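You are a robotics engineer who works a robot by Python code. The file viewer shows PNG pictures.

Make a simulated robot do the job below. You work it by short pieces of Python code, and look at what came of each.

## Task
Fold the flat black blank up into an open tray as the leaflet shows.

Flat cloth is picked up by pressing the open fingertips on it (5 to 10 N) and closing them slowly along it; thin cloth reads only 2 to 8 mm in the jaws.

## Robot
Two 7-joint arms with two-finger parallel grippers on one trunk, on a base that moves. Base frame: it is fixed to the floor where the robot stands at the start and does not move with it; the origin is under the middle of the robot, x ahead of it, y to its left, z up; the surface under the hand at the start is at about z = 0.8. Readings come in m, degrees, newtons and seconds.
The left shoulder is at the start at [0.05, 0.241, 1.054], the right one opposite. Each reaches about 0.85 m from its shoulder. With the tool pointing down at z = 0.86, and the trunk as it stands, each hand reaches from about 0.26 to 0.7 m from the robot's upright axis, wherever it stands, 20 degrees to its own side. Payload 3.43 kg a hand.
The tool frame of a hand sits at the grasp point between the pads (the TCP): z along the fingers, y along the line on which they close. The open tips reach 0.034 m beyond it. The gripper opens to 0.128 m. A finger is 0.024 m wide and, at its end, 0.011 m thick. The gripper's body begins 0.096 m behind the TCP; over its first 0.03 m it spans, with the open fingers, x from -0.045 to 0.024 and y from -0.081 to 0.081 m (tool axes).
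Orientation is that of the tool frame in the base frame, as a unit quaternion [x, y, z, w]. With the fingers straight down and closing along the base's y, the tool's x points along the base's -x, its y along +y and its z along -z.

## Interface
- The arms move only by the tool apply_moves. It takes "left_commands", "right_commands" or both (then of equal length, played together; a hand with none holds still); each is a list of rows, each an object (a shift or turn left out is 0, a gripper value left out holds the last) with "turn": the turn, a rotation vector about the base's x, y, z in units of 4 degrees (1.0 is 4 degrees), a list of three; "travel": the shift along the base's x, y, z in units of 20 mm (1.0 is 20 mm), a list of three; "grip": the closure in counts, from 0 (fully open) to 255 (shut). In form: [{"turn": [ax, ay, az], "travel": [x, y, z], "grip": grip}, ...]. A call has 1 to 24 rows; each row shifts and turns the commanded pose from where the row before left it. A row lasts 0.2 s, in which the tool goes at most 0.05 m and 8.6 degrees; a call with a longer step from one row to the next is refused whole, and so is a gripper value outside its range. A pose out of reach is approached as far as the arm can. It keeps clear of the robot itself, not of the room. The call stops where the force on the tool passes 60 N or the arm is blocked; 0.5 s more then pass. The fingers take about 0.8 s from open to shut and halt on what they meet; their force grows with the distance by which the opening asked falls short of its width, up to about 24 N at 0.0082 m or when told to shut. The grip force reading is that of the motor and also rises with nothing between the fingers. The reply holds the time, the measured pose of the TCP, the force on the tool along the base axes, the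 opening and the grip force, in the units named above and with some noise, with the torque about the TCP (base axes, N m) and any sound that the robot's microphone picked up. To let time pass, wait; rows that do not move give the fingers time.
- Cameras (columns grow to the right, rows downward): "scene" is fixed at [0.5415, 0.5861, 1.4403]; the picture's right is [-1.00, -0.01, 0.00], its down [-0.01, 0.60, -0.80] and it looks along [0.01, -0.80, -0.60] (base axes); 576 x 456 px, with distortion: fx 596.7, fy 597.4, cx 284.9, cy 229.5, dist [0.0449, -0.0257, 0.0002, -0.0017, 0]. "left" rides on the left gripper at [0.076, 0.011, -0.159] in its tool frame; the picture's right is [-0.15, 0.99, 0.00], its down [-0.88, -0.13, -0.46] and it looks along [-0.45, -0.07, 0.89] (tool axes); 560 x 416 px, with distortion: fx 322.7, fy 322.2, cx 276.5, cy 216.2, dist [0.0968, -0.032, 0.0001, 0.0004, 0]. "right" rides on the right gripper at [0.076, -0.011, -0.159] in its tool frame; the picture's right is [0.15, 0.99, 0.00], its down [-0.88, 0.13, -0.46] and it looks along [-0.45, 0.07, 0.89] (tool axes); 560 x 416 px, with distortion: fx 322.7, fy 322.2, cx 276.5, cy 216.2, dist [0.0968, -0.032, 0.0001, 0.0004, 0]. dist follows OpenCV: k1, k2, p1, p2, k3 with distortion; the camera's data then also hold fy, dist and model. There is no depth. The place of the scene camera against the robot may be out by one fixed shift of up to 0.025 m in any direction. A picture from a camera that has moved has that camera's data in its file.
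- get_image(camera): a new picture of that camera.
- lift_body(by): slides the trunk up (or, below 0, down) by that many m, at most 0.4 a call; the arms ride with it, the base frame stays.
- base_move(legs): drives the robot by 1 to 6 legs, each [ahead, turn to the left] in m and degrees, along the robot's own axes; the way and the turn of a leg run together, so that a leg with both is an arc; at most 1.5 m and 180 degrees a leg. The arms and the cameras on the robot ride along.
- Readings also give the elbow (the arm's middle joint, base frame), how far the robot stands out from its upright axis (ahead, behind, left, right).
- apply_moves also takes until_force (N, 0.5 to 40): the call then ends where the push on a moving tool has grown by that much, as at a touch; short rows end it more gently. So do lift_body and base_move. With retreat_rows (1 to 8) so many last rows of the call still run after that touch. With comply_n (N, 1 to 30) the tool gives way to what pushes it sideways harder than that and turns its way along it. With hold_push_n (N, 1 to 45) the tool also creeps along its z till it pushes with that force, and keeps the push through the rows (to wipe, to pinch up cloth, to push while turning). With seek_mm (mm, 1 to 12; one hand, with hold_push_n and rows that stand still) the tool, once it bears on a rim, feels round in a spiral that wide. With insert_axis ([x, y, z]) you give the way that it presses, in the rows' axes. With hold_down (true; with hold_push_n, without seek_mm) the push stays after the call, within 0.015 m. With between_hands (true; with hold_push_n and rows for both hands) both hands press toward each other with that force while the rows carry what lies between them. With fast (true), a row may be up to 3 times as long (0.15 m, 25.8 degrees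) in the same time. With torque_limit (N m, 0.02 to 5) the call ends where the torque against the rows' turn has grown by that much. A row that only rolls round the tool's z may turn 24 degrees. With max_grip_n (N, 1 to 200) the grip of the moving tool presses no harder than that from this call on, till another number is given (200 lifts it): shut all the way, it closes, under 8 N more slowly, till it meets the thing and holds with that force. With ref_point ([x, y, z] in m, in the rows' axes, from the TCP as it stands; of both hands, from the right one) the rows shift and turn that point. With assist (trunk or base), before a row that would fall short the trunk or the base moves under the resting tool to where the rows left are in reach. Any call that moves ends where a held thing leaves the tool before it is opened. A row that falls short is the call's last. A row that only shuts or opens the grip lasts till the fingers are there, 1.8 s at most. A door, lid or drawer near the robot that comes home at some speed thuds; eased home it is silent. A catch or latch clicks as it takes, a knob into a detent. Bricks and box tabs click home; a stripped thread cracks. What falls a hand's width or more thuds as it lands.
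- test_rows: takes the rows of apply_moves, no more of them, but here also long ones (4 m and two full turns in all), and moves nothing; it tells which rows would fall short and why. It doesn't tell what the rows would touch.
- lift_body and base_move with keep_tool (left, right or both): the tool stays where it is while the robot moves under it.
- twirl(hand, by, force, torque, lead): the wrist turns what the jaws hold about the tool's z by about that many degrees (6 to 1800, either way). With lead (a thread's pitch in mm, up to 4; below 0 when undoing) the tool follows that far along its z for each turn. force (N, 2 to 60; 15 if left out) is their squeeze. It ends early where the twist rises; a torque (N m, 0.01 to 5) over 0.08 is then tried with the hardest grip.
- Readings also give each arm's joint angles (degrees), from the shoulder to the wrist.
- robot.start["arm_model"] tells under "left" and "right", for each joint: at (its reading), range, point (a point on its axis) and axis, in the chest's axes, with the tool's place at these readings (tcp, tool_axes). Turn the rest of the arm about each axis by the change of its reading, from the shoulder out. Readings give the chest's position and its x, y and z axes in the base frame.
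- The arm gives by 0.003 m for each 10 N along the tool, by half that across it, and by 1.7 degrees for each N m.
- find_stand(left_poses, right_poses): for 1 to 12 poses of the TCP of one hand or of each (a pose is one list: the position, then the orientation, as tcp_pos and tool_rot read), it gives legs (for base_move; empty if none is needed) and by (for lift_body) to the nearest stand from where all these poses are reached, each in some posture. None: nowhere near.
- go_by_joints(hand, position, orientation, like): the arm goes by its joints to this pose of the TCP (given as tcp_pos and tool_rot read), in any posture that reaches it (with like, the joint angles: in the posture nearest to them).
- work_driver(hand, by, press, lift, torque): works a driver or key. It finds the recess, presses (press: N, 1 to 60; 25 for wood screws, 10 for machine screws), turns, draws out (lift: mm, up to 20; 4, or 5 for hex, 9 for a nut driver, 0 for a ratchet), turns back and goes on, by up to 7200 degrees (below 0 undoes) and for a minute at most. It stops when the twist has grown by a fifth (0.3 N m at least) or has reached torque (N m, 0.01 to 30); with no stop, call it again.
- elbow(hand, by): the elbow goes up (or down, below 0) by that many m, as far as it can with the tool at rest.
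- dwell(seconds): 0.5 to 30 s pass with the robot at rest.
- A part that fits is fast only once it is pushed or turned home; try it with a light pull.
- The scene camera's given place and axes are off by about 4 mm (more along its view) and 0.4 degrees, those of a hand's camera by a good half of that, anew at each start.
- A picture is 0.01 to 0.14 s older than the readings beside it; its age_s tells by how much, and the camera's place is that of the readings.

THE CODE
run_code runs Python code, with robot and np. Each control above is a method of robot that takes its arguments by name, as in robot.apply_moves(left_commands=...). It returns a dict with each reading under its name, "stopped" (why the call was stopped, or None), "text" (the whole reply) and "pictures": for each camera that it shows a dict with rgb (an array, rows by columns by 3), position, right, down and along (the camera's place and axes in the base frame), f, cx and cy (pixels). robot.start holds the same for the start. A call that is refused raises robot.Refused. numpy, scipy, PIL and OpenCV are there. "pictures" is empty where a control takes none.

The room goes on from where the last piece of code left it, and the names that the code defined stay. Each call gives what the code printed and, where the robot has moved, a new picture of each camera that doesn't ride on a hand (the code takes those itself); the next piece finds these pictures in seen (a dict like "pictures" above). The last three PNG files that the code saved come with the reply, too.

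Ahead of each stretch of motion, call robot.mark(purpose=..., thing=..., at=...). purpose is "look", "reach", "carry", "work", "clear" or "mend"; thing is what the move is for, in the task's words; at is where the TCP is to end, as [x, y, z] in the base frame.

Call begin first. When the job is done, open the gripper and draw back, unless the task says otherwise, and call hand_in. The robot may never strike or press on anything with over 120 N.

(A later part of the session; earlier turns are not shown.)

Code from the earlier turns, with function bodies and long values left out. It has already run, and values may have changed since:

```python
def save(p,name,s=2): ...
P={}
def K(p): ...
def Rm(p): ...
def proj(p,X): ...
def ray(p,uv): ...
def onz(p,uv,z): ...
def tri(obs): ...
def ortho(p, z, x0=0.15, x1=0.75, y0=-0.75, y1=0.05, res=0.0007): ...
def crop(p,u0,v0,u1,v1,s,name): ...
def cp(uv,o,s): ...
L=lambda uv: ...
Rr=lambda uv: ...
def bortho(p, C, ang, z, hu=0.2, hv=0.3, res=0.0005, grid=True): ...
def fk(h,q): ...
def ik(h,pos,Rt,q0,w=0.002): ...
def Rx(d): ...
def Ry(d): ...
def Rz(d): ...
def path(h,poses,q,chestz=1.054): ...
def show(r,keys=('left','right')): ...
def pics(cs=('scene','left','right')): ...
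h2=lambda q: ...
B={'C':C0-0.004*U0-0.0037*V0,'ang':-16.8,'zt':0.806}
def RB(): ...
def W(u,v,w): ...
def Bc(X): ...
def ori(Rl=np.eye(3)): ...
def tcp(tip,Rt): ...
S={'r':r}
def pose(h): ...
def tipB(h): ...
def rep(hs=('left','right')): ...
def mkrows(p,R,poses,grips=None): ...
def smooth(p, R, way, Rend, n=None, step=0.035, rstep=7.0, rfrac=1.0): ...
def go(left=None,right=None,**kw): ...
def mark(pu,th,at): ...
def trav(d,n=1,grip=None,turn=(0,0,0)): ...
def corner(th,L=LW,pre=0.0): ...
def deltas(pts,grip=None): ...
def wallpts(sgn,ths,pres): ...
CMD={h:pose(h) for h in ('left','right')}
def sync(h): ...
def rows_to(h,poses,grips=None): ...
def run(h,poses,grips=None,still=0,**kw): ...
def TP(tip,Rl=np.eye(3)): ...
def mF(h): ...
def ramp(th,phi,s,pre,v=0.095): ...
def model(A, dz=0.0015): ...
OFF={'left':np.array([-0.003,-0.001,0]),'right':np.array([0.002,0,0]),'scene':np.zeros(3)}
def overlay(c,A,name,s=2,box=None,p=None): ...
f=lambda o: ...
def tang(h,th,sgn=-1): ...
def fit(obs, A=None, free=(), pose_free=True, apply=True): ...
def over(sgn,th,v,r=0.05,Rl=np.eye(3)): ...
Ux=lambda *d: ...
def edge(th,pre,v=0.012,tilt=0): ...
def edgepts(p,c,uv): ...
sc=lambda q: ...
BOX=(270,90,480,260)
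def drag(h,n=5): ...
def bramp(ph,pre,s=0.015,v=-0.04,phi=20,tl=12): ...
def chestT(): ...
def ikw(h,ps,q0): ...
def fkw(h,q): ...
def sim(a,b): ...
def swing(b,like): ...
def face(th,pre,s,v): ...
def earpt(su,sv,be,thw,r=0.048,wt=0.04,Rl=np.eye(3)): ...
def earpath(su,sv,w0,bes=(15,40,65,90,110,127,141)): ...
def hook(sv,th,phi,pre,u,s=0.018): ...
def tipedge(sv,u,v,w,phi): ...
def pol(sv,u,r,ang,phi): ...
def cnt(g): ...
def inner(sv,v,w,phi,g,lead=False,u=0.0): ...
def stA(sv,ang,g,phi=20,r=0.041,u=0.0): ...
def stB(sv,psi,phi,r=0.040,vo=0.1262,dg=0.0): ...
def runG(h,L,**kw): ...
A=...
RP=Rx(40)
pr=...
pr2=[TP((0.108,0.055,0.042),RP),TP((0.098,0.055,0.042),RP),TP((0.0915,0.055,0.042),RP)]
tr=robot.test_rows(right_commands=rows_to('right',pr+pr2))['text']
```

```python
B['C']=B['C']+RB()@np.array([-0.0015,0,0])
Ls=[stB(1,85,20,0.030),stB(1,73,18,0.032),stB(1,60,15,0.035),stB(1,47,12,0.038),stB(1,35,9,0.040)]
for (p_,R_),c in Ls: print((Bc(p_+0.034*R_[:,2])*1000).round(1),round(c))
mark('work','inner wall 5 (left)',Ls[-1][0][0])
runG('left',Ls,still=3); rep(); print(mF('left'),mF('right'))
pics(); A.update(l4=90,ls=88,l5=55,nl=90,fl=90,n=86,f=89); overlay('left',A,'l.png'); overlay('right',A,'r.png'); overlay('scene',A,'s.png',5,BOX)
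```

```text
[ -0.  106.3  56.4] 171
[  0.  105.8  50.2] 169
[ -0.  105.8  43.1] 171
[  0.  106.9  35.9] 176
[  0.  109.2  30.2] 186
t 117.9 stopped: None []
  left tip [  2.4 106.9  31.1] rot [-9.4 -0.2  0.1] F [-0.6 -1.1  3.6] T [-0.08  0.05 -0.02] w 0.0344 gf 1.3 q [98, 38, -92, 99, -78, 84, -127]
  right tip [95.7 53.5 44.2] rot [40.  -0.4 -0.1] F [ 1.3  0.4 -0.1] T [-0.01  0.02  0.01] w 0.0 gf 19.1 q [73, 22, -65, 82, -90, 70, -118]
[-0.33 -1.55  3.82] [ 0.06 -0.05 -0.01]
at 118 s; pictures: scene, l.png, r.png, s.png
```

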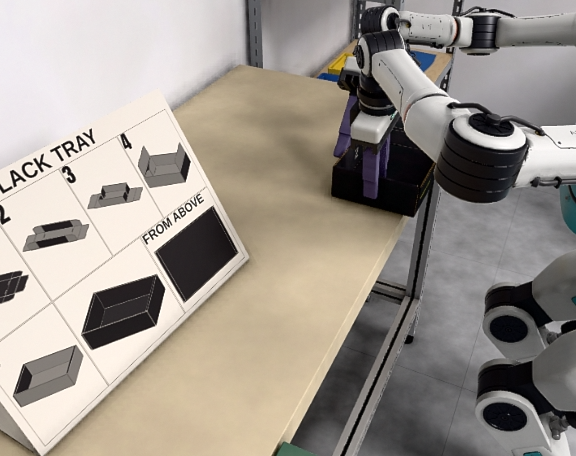

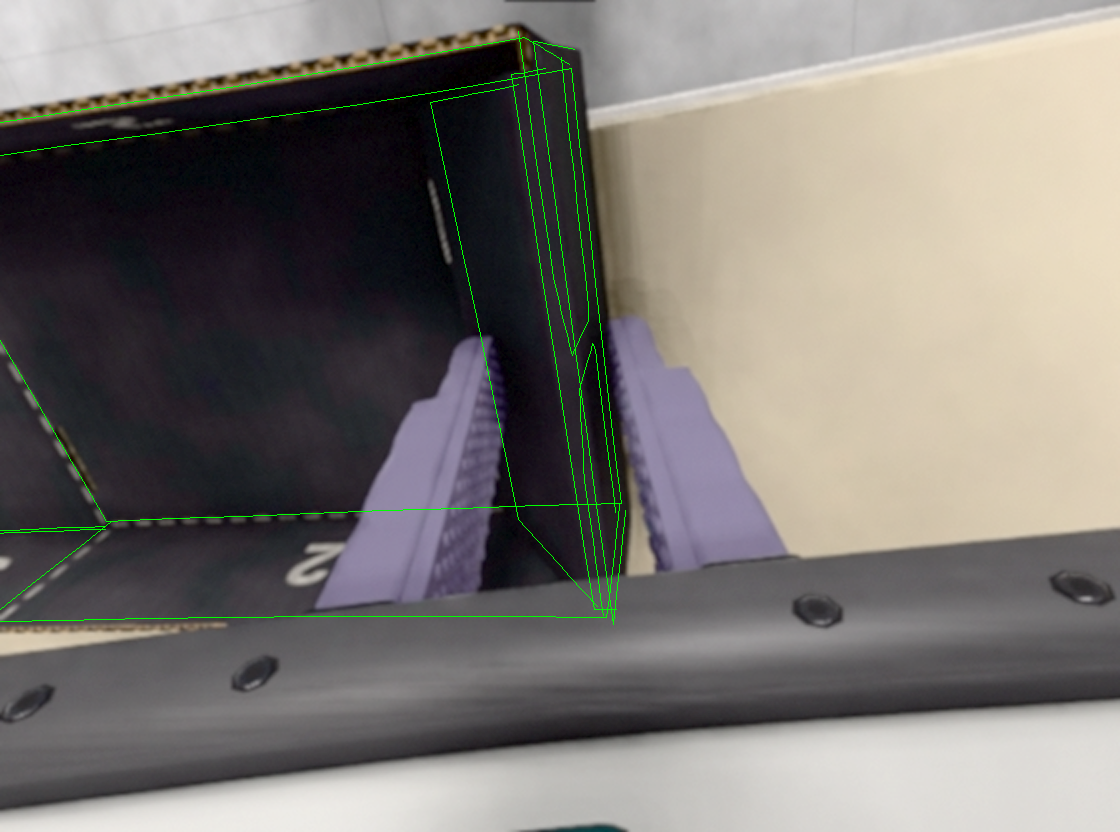

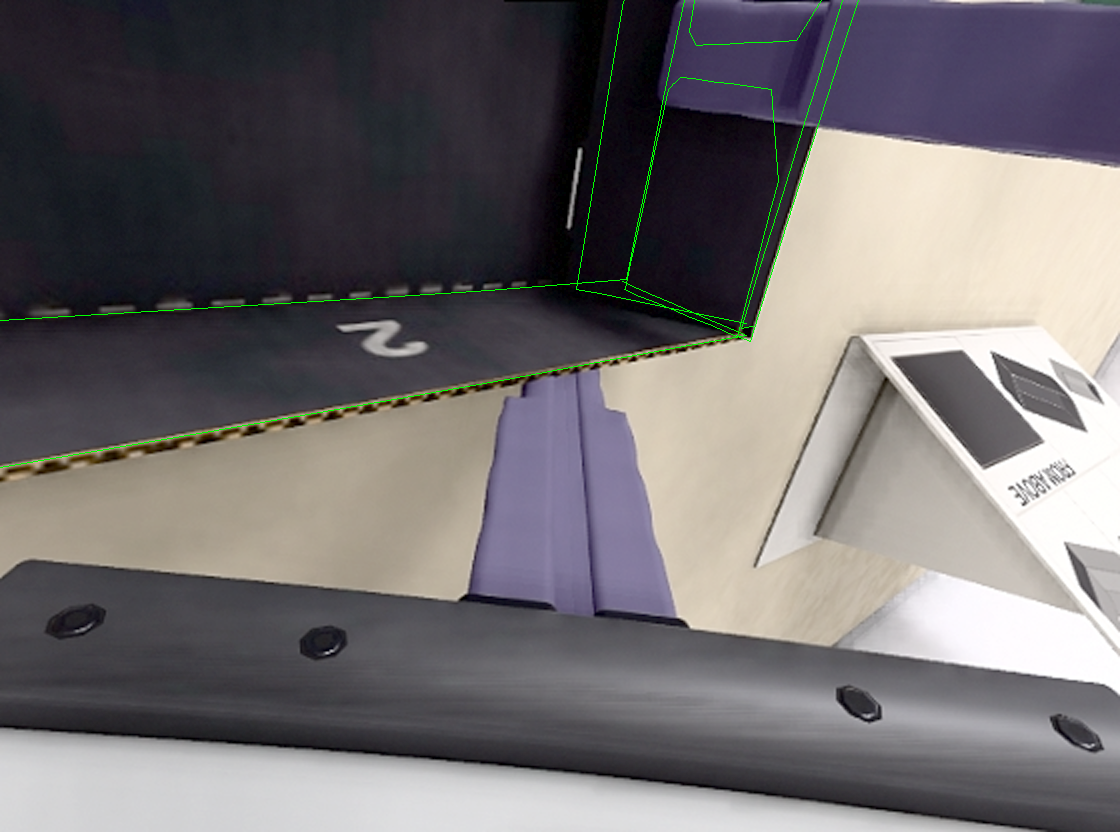

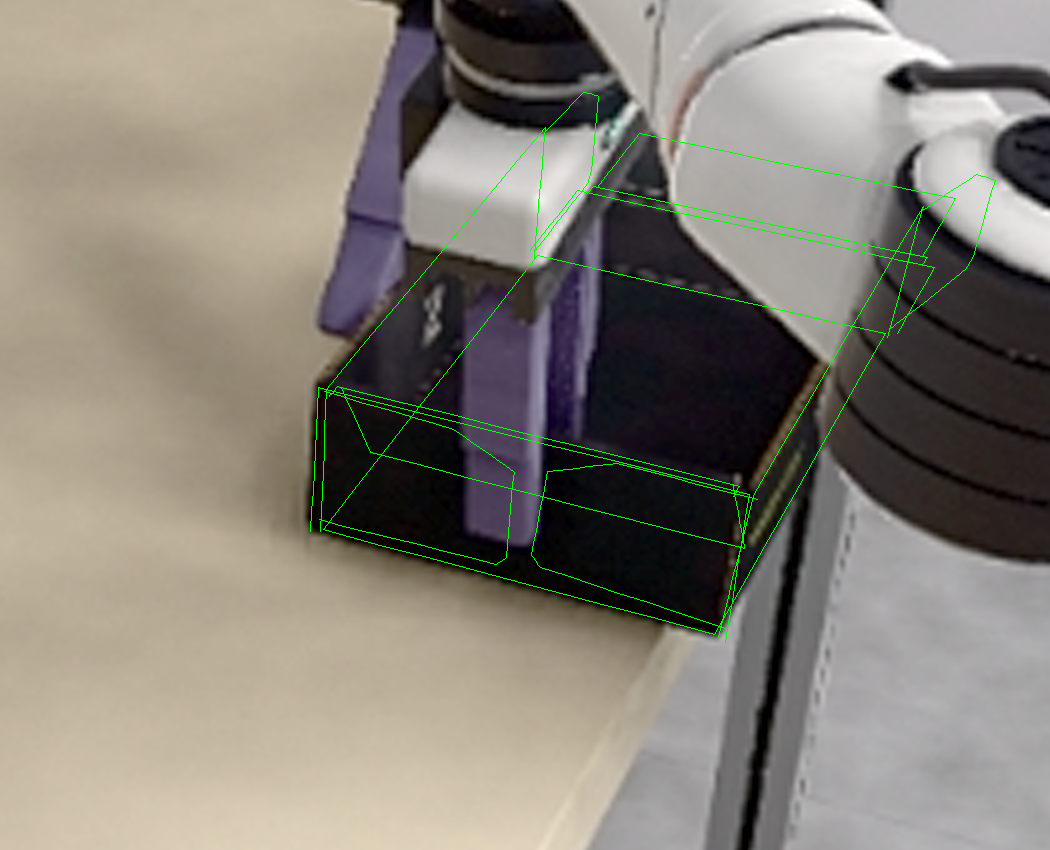

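```python
Ls=[stB(1,25,6),stB(1,16,3),stB(1,8,1),stB(1,1,0)]
Ls.append((Ls[-1][0],255))
mark('work','inner wall 5 (left)',Ls[-1][0][0])
runG('left',Ls,still=3); rep(); print(mF('left'),mF('right')); print([l for l in S['r']['text'].split('\n') if ':' not in l or not l.startswith(('left','right'))])
pics(); A.update(l4=90,ls=90,l5=90); overlay('left',A,'l.png'); save(P['right'],'r.png'); overlay('scene',A,'s.png',5,BOX)
```

```text
t 119.8 stopped: None []
  left tip [  2.  117.4  28.1] rot [-0.6 -0.3  0. ] F [-1.6 -0.9  6.3] T [-0.45 -0.05  0.07] w 0.0212 gf 21.5 q [100, 34, -94, 99, -82, 89, -123]
  right tip [95.9 53.5 44.3] rot [40.  -0.4 -0.1] F [1.  0.7 0.6] T [ 0.02  0.02 -0.04] w 0.0 gf 19.1 q [73, 22, -65, 82, -90, 70, -118]
[-1.63 -0.98  6.47] [ 0.64  0.12 -0.03]
['clock: 119.8', 'trunk travel left (down, up): [-0.224, 0.177]', 'robot x, y, heading: [-0.0862, -0.3098, -17.6]', 'stands out: [0.579, 0.28, 0.458, 0.415]', 'chest position: [-0.0924, -0.311, 1.0536]', 'chest axes: [[0.9532, -0.3023, 0.0006], [0.3023, 0.9532, 0.0001], [-0.0006, 0.0001, 1.0]]', 'stops so far: 1, the hardest at 79 N']
at 120 s; pictures: scene, l.png, r.png, s.png
```

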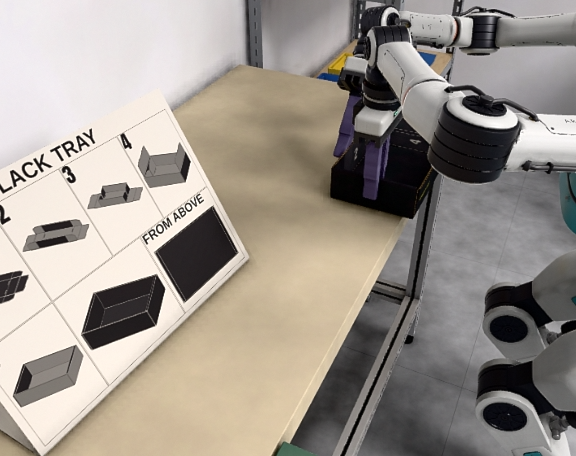

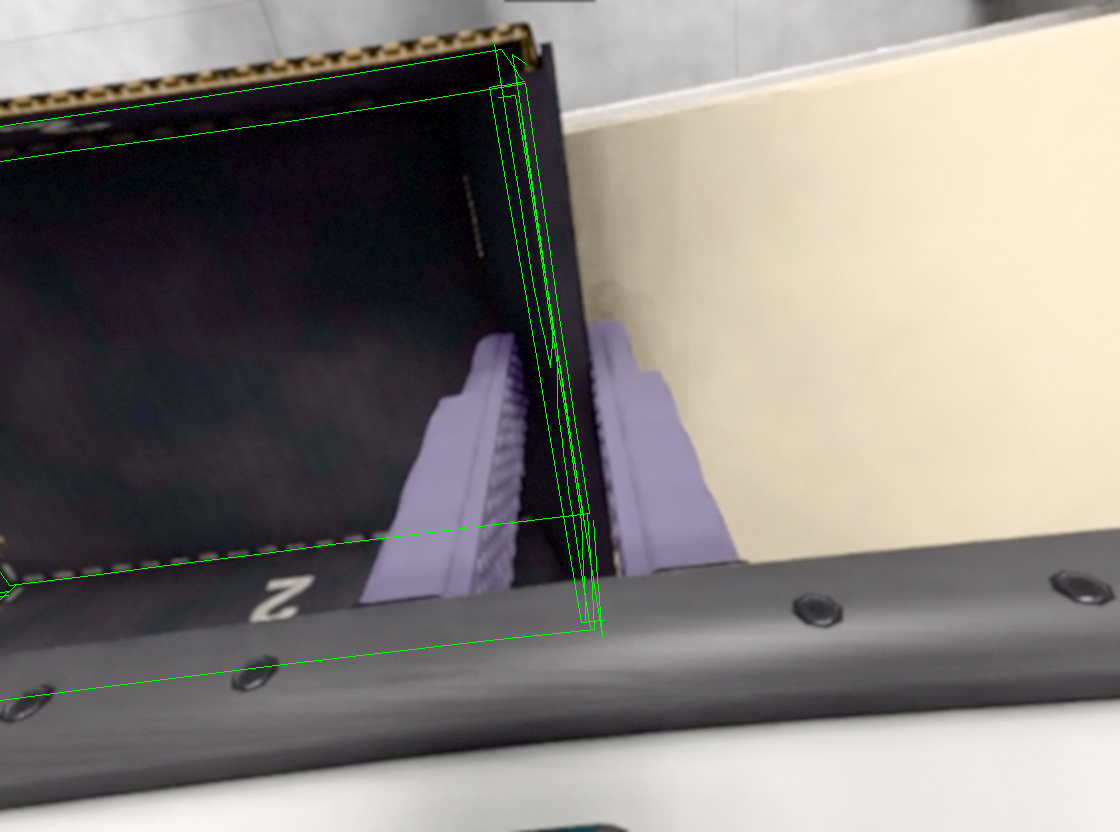

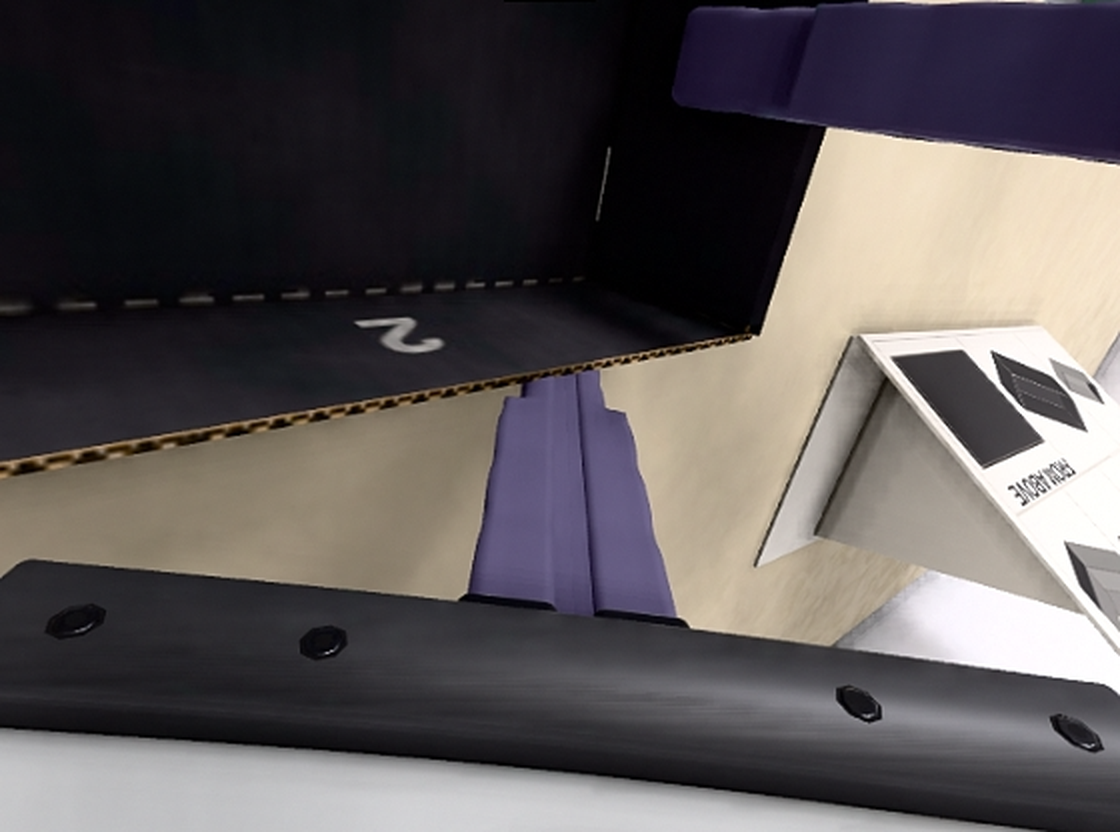

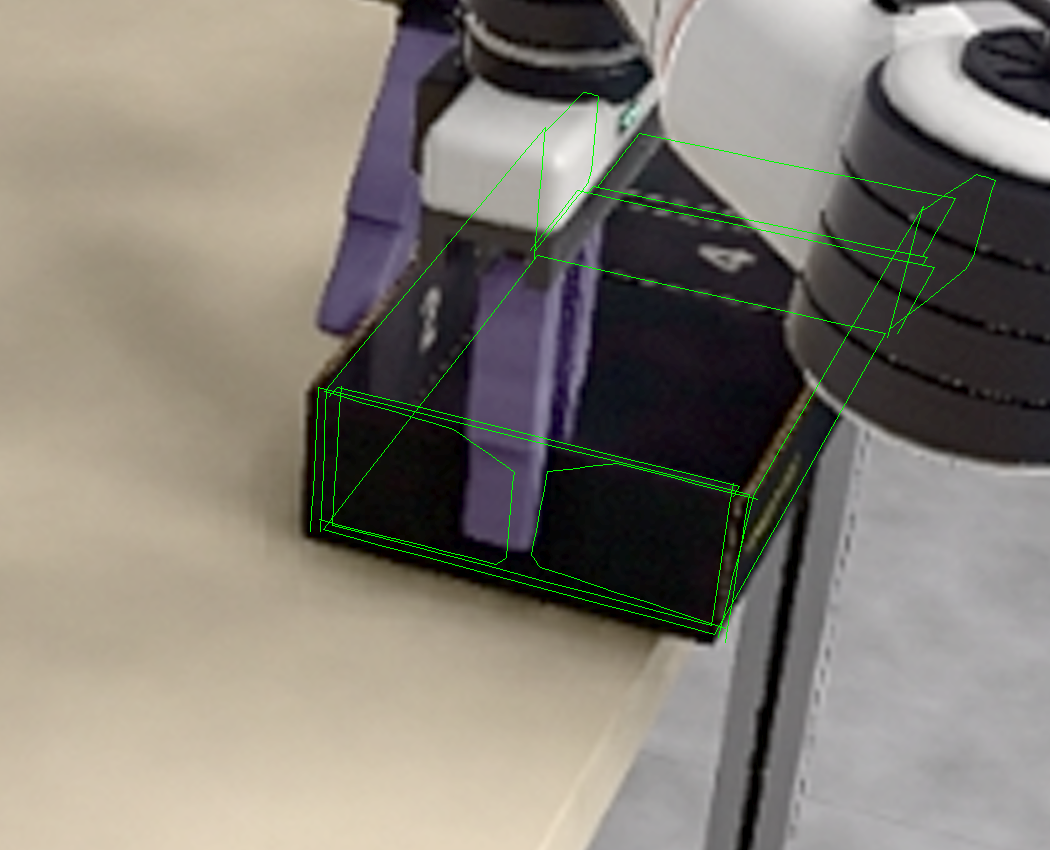

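```python
def snd(): return [l for l in S['r']['text'].split('\n') if not l.startswith(('left','right','clock','trunk','robot','stands','chest','stops so'))]
Ls=[(TP((0,0.116,0.027)),cnt(0.027)),(TP((0,0.114,0.028)),cnt(0.031)),(TP((0,0.114,0.028)),cnt(0.031)),(TP((0,0.117,0.029)),cnt(0.024)),(TP((0,0.120,0.0295)),cnt(0.017)),(TP((0,0.1225,0.0295)),cnt(0.010)),(TP((0,0.1225,0.0295)),255)]
mark('mend','inner wall 5 (left)',Ls[-1][0][0])
runG('left',Ls,still=3); rep(); print(mF('left'),mF('right'),snd())
pics(); overlay('left',A,'l.png'); save(P['right'],'r.png'); overlay('scene',A,'s.png',5,BOX)
```

```text
t 122.3 stopped: None []
  left tip [  2.4 122.3  29.3] rot [-0.6 -0.1 -0.2] F [-2.   0.6  2. ] T [-0.55 -0.04 -0.2 ] w 0.0195 gf 20.3 q [100, 34, -94, 99, -82, 90, -124]
  right tip [96.1 53.5 43.8] rot [39.9 -0.4 -0.3] F [ 1.   0.  -0.2] T [ 0.03 -0.02  0.01] w 0.0 gf 18.3 q [73, 22, -65, 82, -90, 70, -118]
[-1.41 -0.08  2.18] [1.1  0.04 0.02] []
at 122 s; pictures: scene, l.png, r.png, s.png
```

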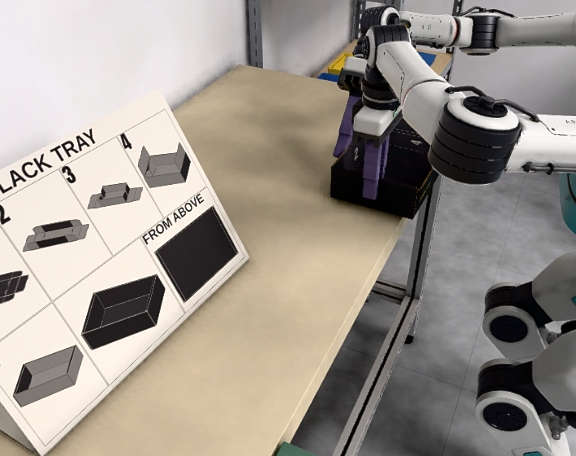

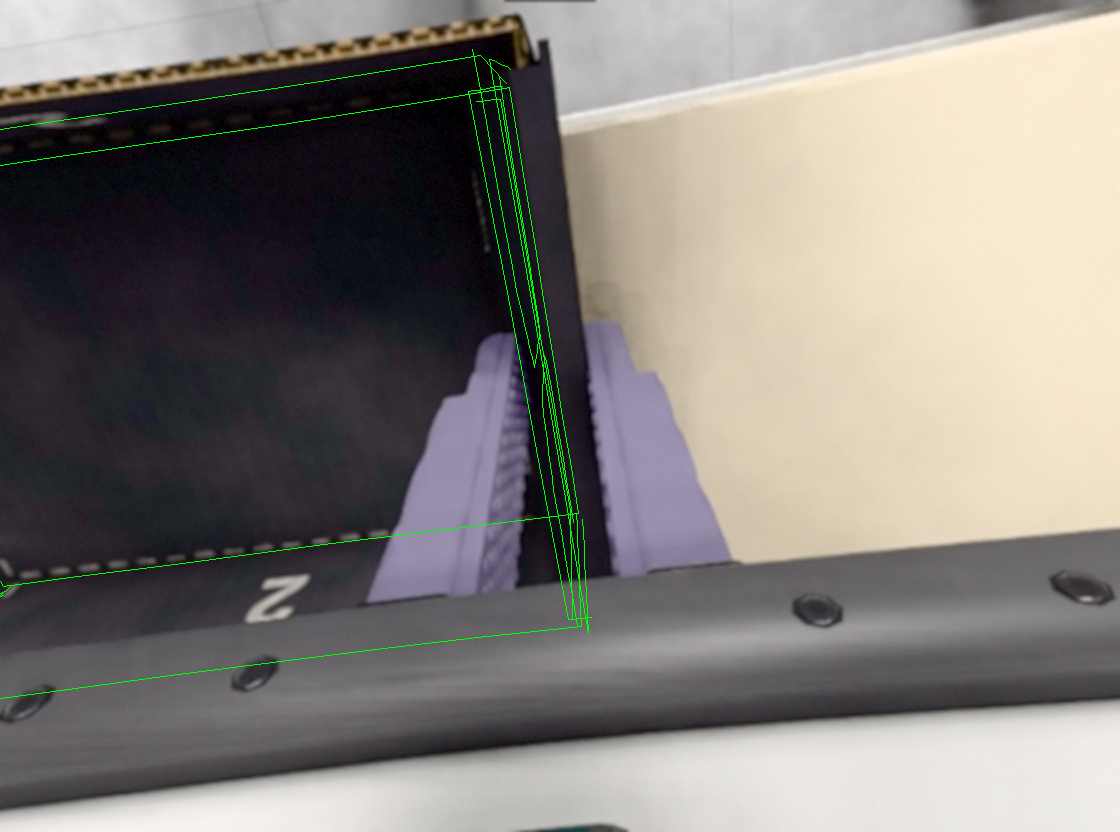

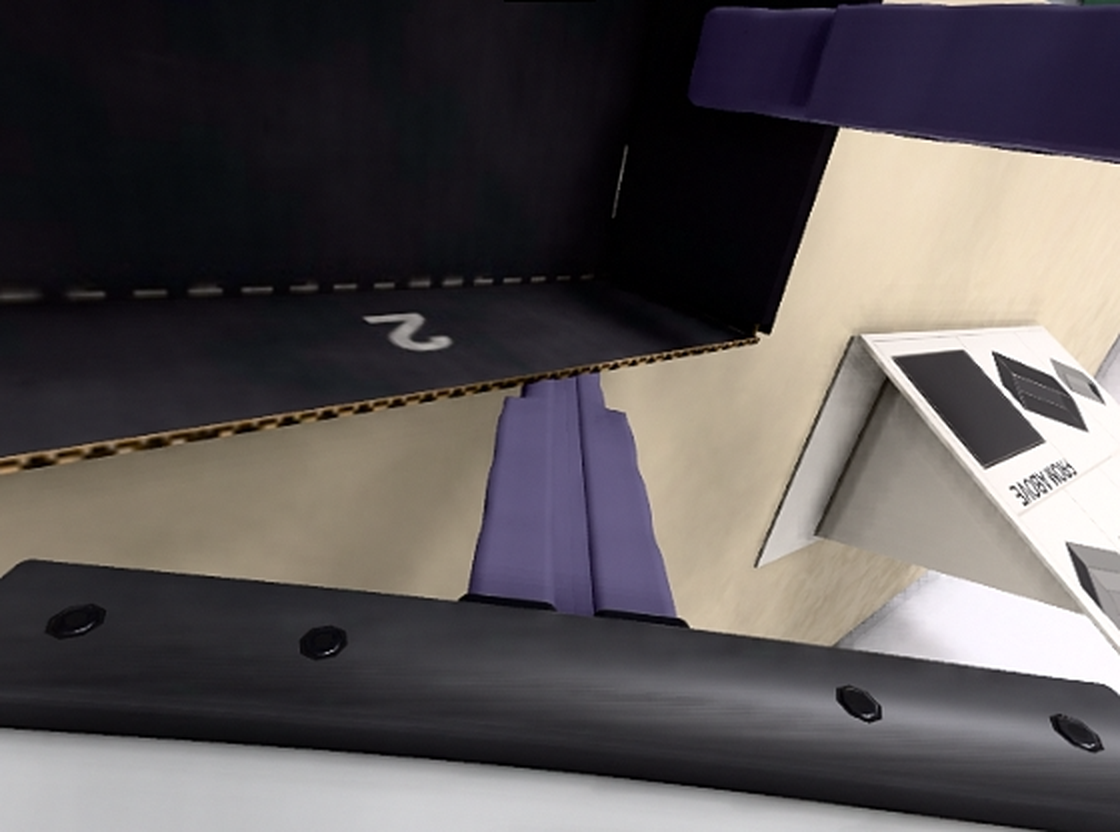

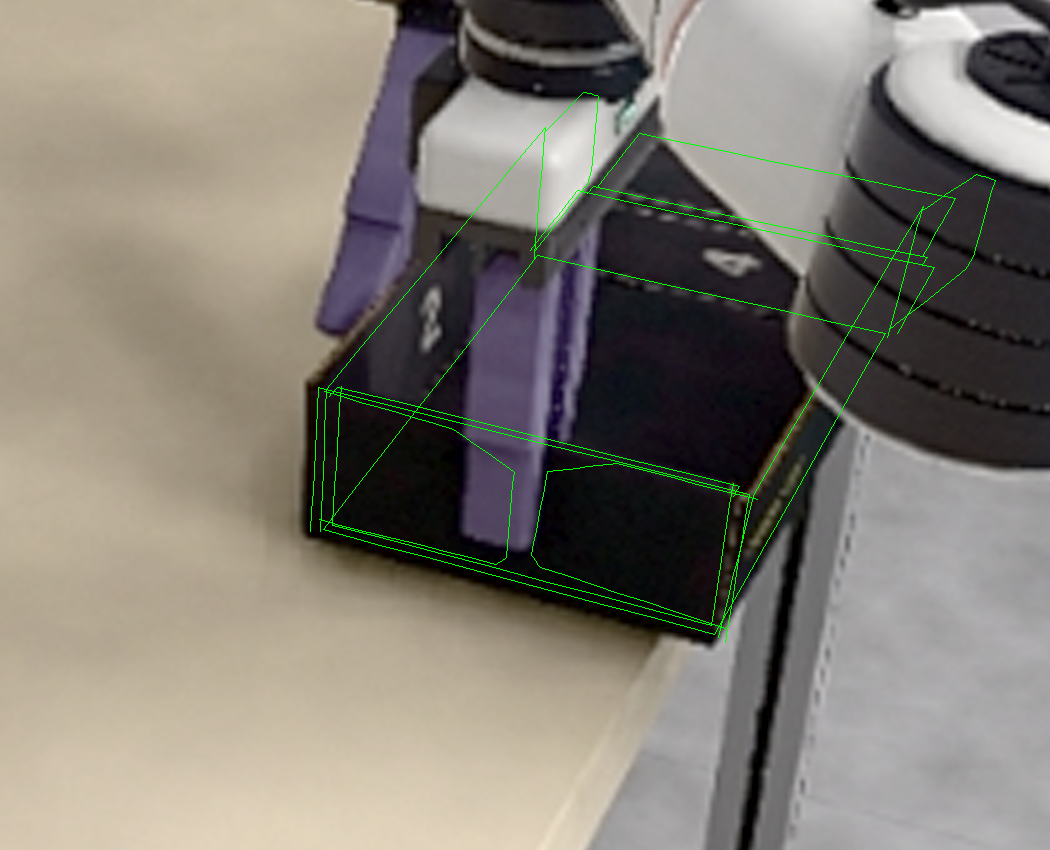

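```python
import inspect
pics(); rep()
crop(P['scene'],*BOX,5,'s.png'); save(P['left'],'l.png'); save(P['right'],'r.png')
print(OFF, B)
```

```text
t 122.3 stopped: None []
  left tip [  2.4 122.3  29.3] rot [-0.6 -0.1 -0.2] F [-2.   0.6  2. ] T [-0.55 -0.04 -0.2 ] w 0.0195 gf 20.3 q [100, 34, -94, 99, -82, 90, -124]
  right tip [96.1 53.5 43.8] rot [39.9 -0.4 -0.3] F [ 1.   0.  -0.2] T [ 0.03 -0.02  0.01] w 0.0 gf 18.3 q [73, 22, -65, 82, -90, 70, -118]
{'left': array([-0.003, -0.001,  0.   ]), 'right': array([0.002, 0.   , 0.   ]), 'scene': array([ 0.00778801, -0.0038438 ,  0.00955303])} {'C': array([ 0.33541954, -0.43123772,  0.809     ]), 'ang': np.float64(-25.67409123275735), 'zt': 0.801}
at 122 s; pictures: s.png, l.png, r.png
```

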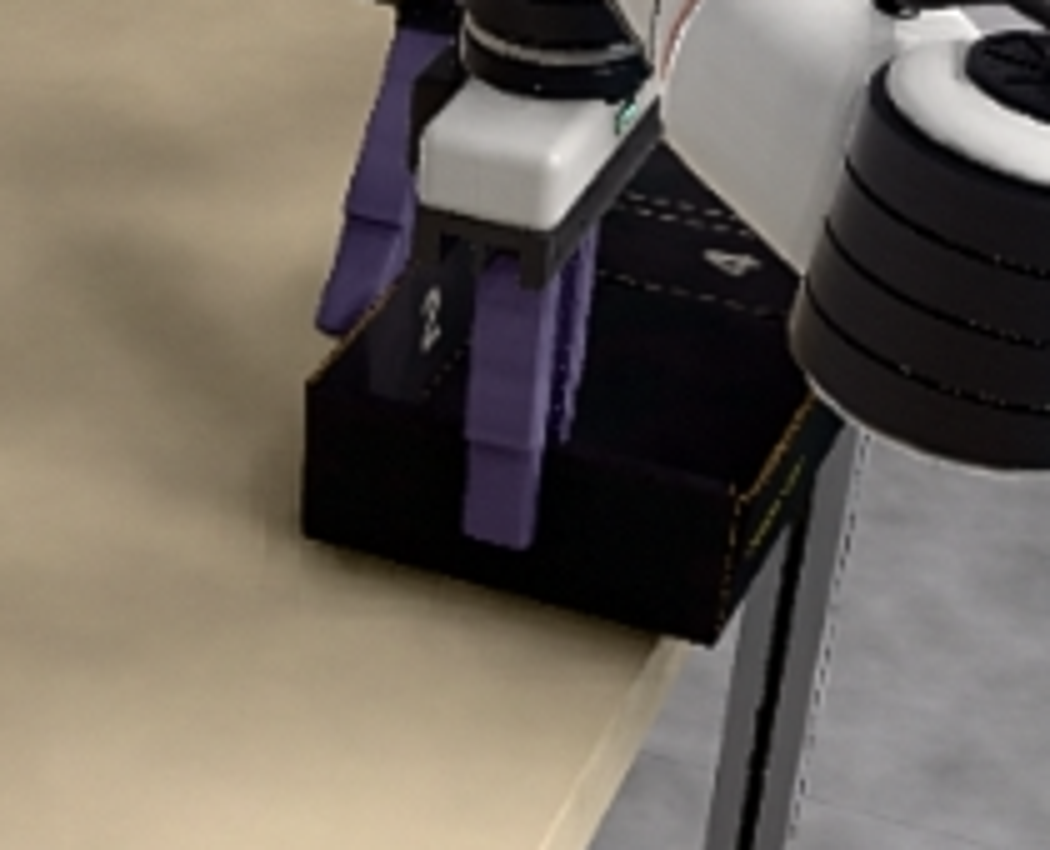

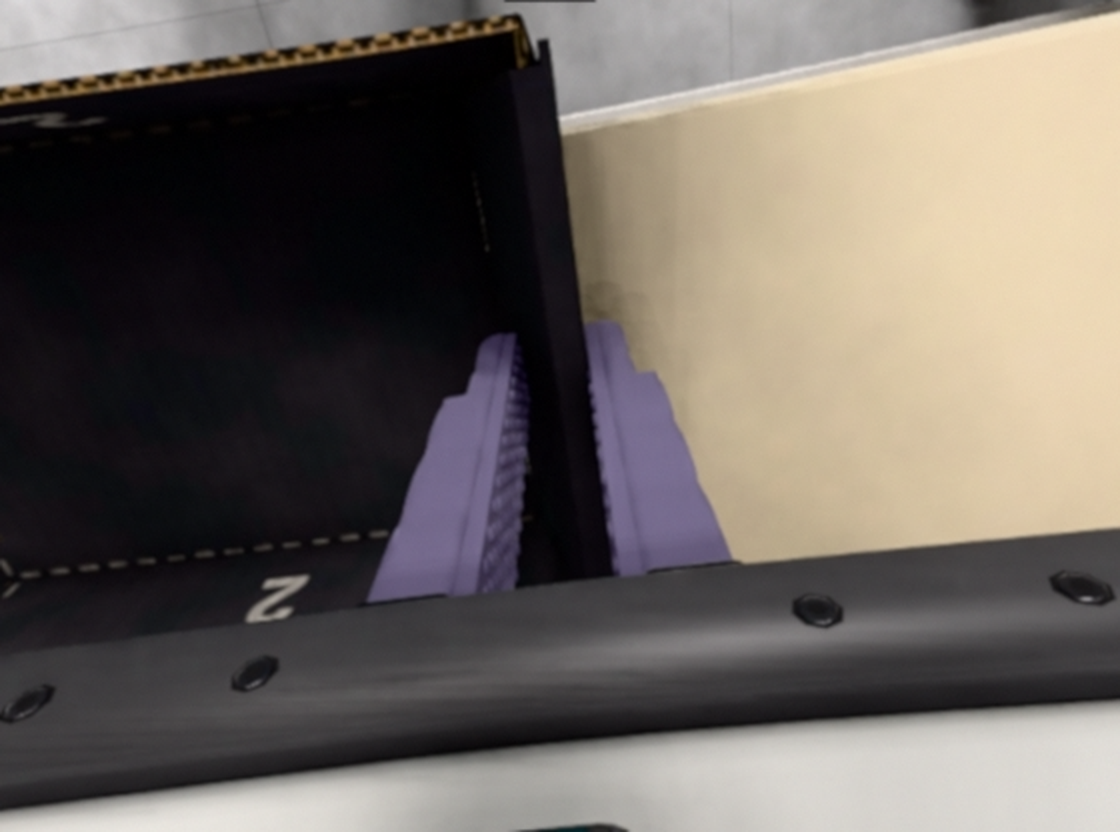

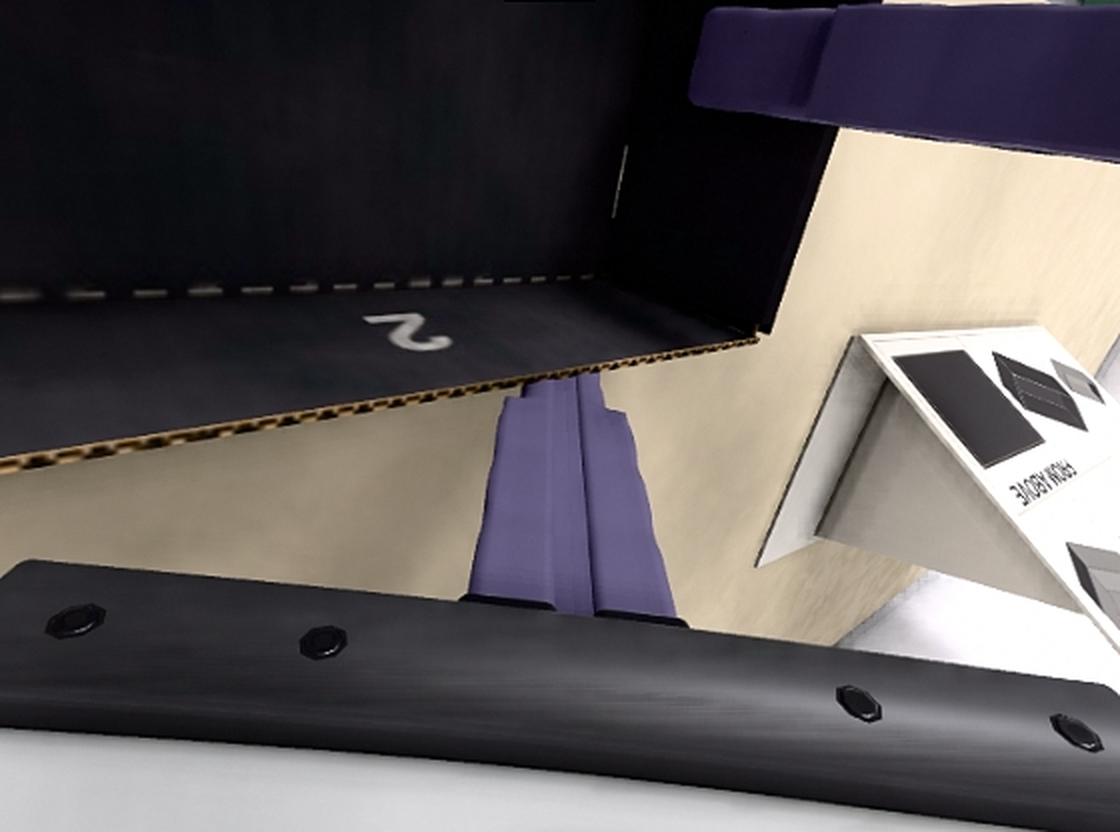

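```python
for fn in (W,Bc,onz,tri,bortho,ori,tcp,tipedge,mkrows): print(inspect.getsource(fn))
def onw(c,px,w):
    X=onz(P[c],px,B['zt']+w); return ((Bc(X)-OFF[c])*1000).round(1)
for c,q,w in [('left',(473,172),.003),('left',(487,250),.003),('right',(626,146),.003),('right',(614,217),.003),('left',(12,577),.003),('left',(388,533),.003),('right',(0,296),.003),('right',(590,275),.003),('left',(515,68),.0663),('left',(540,64),.0663),('left',(548,42),.065),('left',(520,17),.064),('right',(760,340),.064),('right',(770,333),.065),('right',(838,128),.066)]:
    print(c,q,onw(c,h2(q),w))
def gam(c,box,s,name,g=0.5):
    im=(255*(P[c]['rgb']/255.)**g).astype(np.uint8); crop(im,*box,s,name)
gam('left',(200,0,330,200),5,'l.png'); gam('right',(270,0,450,200),5,'r.png')
```

```text
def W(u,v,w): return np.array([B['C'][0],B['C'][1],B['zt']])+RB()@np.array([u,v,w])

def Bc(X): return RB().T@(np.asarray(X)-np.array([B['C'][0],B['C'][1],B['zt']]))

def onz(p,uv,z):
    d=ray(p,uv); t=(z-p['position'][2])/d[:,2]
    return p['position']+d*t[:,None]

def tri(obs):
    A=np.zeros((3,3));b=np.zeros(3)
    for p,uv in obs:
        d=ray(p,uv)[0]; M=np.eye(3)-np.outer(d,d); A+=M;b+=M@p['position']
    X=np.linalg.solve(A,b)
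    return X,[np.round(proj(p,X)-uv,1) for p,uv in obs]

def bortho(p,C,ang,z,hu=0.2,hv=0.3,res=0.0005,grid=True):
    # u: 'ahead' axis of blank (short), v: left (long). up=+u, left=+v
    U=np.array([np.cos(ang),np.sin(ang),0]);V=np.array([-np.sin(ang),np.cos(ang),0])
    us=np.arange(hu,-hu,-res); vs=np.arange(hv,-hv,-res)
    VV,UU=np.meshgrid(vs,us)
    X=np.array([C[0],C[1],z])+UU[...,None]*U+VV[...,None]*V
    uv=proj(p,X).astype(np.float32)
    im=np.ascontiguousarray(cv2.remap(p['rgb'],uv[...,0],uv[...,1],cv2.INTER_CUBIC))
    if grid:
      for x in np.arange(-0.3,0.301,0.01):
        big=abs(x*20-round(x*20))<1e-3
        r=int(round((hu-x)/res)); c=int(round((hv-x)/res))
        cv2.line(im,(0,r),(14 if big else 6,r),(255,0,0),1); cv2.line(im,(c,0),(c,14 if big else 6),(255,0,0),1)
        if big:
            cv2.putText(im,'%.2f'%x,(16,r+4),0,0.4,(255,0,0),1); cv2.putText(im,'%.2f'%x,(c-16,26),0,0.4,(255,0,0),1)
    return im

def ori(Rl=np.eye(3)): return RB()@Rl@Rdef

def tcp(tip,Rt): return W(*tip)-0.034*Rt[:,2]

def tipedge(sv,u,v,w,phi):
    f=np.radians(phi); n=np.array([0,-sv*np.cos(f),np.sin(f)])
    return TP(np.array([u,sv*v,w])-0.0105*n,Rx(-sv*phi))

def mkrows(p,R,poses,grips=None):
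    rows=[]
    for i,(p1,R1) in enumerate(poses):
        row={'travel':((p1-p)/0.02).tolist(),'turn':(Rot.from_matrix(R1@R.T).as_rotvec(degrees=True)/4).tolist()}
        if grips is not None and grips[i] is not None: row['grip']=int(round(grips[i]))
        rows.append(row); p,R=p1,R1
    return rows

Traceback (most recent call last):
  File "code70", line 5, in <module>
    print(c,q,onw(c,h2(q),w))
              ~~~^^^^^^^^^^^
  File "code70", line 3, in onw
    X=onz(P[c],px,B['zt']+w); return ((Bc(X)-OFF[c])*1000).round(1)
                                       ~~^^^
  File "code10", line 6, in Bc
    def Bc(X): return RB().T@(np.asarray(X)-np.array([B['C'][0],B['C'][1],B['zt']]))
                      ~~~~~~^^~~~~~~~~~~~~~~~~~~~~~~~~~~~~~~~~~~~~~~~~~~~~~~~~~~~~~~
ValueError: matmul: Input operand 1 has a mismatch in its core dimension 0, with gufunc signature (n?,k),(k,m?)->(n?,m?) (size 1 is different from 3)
at 122 s; pictures: none, as the robot has not moved
```

```python
def onw(c,px,w):
    X=onz(P[c],px,B['zt']+w)[0]; return ((Bc(X)-OFF[c])*1000).round(1)
for c,q,w in [('left',(473,172),.003),('left',(487,250),.003),('right',(626,146),.003),('right',(614,217),.003),('left',(12,577),.003),('left',(388,533),.003),('right',(0,296),.003),('right',(590,275),.003),('left',(515,68),.0663),('left',(540,64),.0663),('left',(548,42),.065),('left',(520,17),.064),('right',(760,340),.064),('right',(770,333),.065),('right',(838,128),.066)]:
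    print(c,q,onw(c,h2(q),w))
def gam(c,box,s,name,g=0.5):
    im=(255*(P[c]['rgb']/255.)**g).astype(np.uint8); crop(im,*box,s,name)
gam('left',(200,0,330,200),5,'l.png'); gam('right',(270,0,450,200),5,'r.png')
```

```text
left (473, 172) [-55.8 105.6   3. ]
left (487, 250) [-32.  105.2   3. ]
right (626, 146) [ 28.  106.4   3. ]
right (614, 217) [ 52.3 107.    3. ]
left (12, 577) [  72.6 -115.3    3. ]
left (388, 533) [75.  41.8  3. ]
right (0, 296) [ 71.6 -74.1   3. ]
right (590, 275) [73.9 99.6  3. ]
left (515, 68) [-78.6 127.2  66.3]
left (540, 64) [-78.5 132.5  66.3]
left (548, 42) [-82.  134.7  65. ]
left (520, 17) [-87.  129.7  64. ]
right (760, 340) [ 82.1 129.9  64. ]
right (770, 333) [ 79.5 133.4  65. ]
right (838, 128) [ 13.2 131.6  66. ]
at 122 s; pictures: l.png, r.png
```

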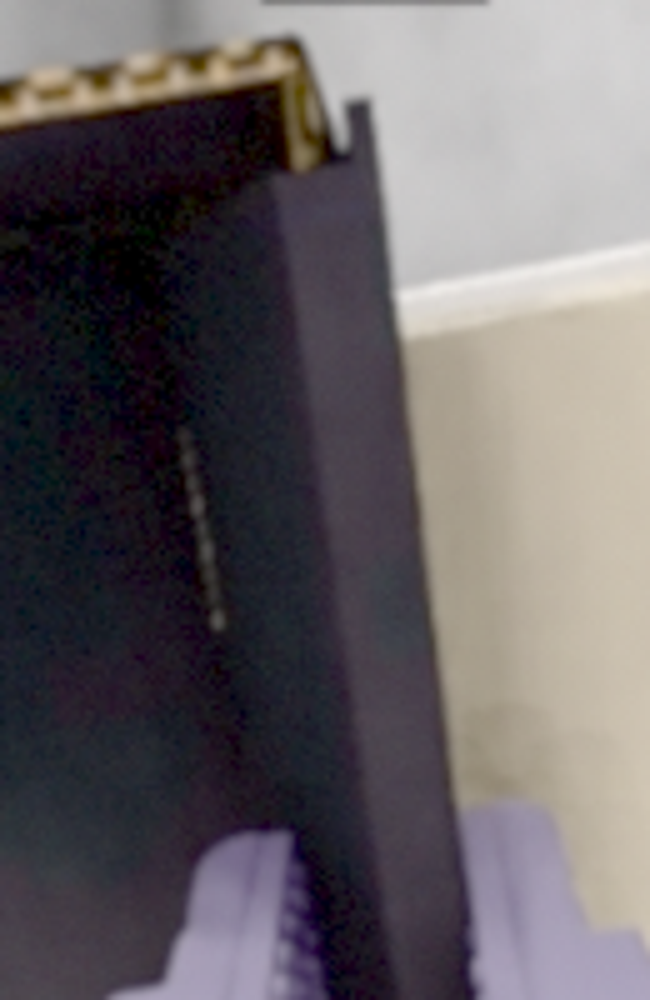

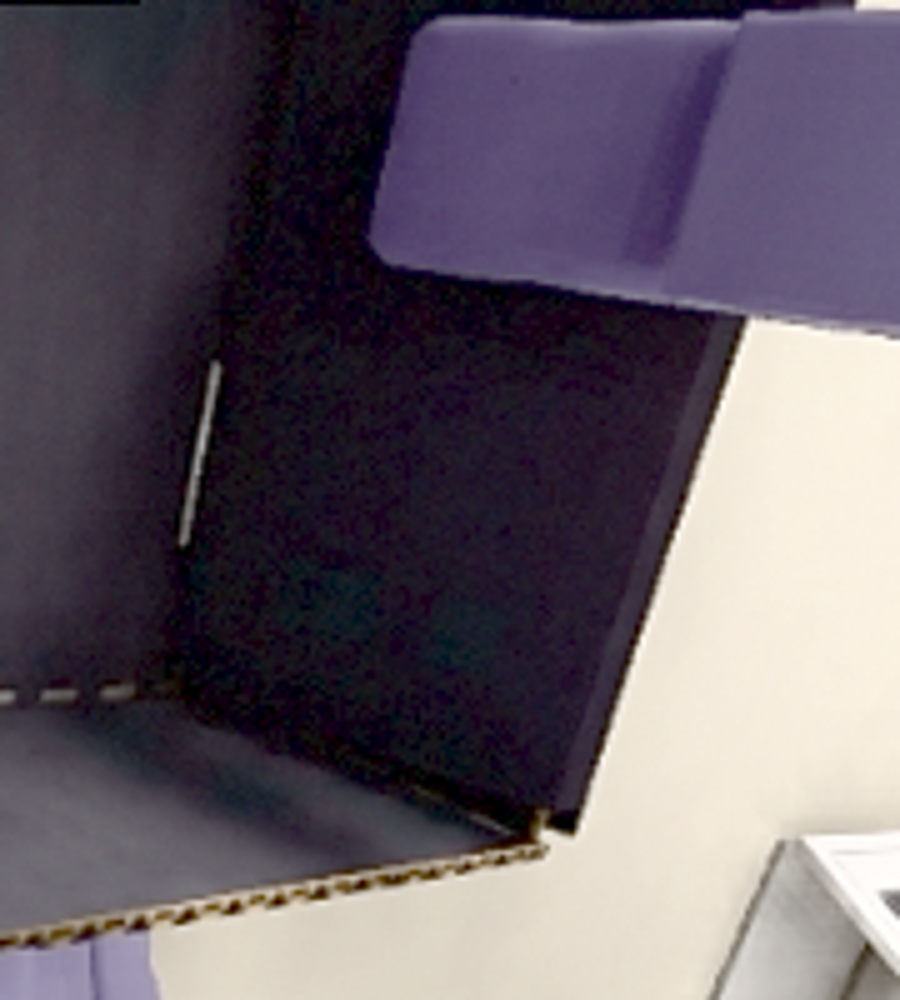

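```python
mark('work','inner wall of the left end',W(0,0.127,0.042))
L=[(TP((0,0.1205,0.0295)),cnt(0.031)),(TP((0,0.1195,0.027)),cnt(0.032)),(TP((0,0.119,0.017)),cnt(0.032)),(TP((0,0.119,0.0085)),cnt(0.032))]
runG('left',L,until_force=12); rep(('left',)); print(snd())
if not S['r']['stopped']:
    L=[(TP((0,0.120,0.0085)),cnt(0.022)),(TP((0,0.1225,0.0085)),cnt(0.012)),(TP((0,0.125,0.009)),255),(TP((0,0.1265,0.009)),255)]
    runG('left',L,still=3); rep(('left',)); print(snd())
pics(); save(P['left'],'l.png'); gam('right',(270,0,450,200),5,'r.png')
```

```text
t 124.0 stopped: None []
  left tip [  0.9 119.1   9. ] rot [ 0.1 -0.3  0.1] F [0.2 0.4 2.1] T [-0.02  0.   -0.05] w 0.0321 gf 1.6 q [98, 33, -95, 99, -84, 88, -123]
[]
t 126.0 stopped: None []
  left tip [  1.9 123.8   9.2] rot [-0.1 -0.2  0. ] F [-0.2  0.   2.6] T [-0.06  0.12 -0.15] w 0.0087 gf 24.0 q [98, 34, -95, 99, -84, 88, -124]
[]
at 126 s; pictures: scene, l.png, r.png
```

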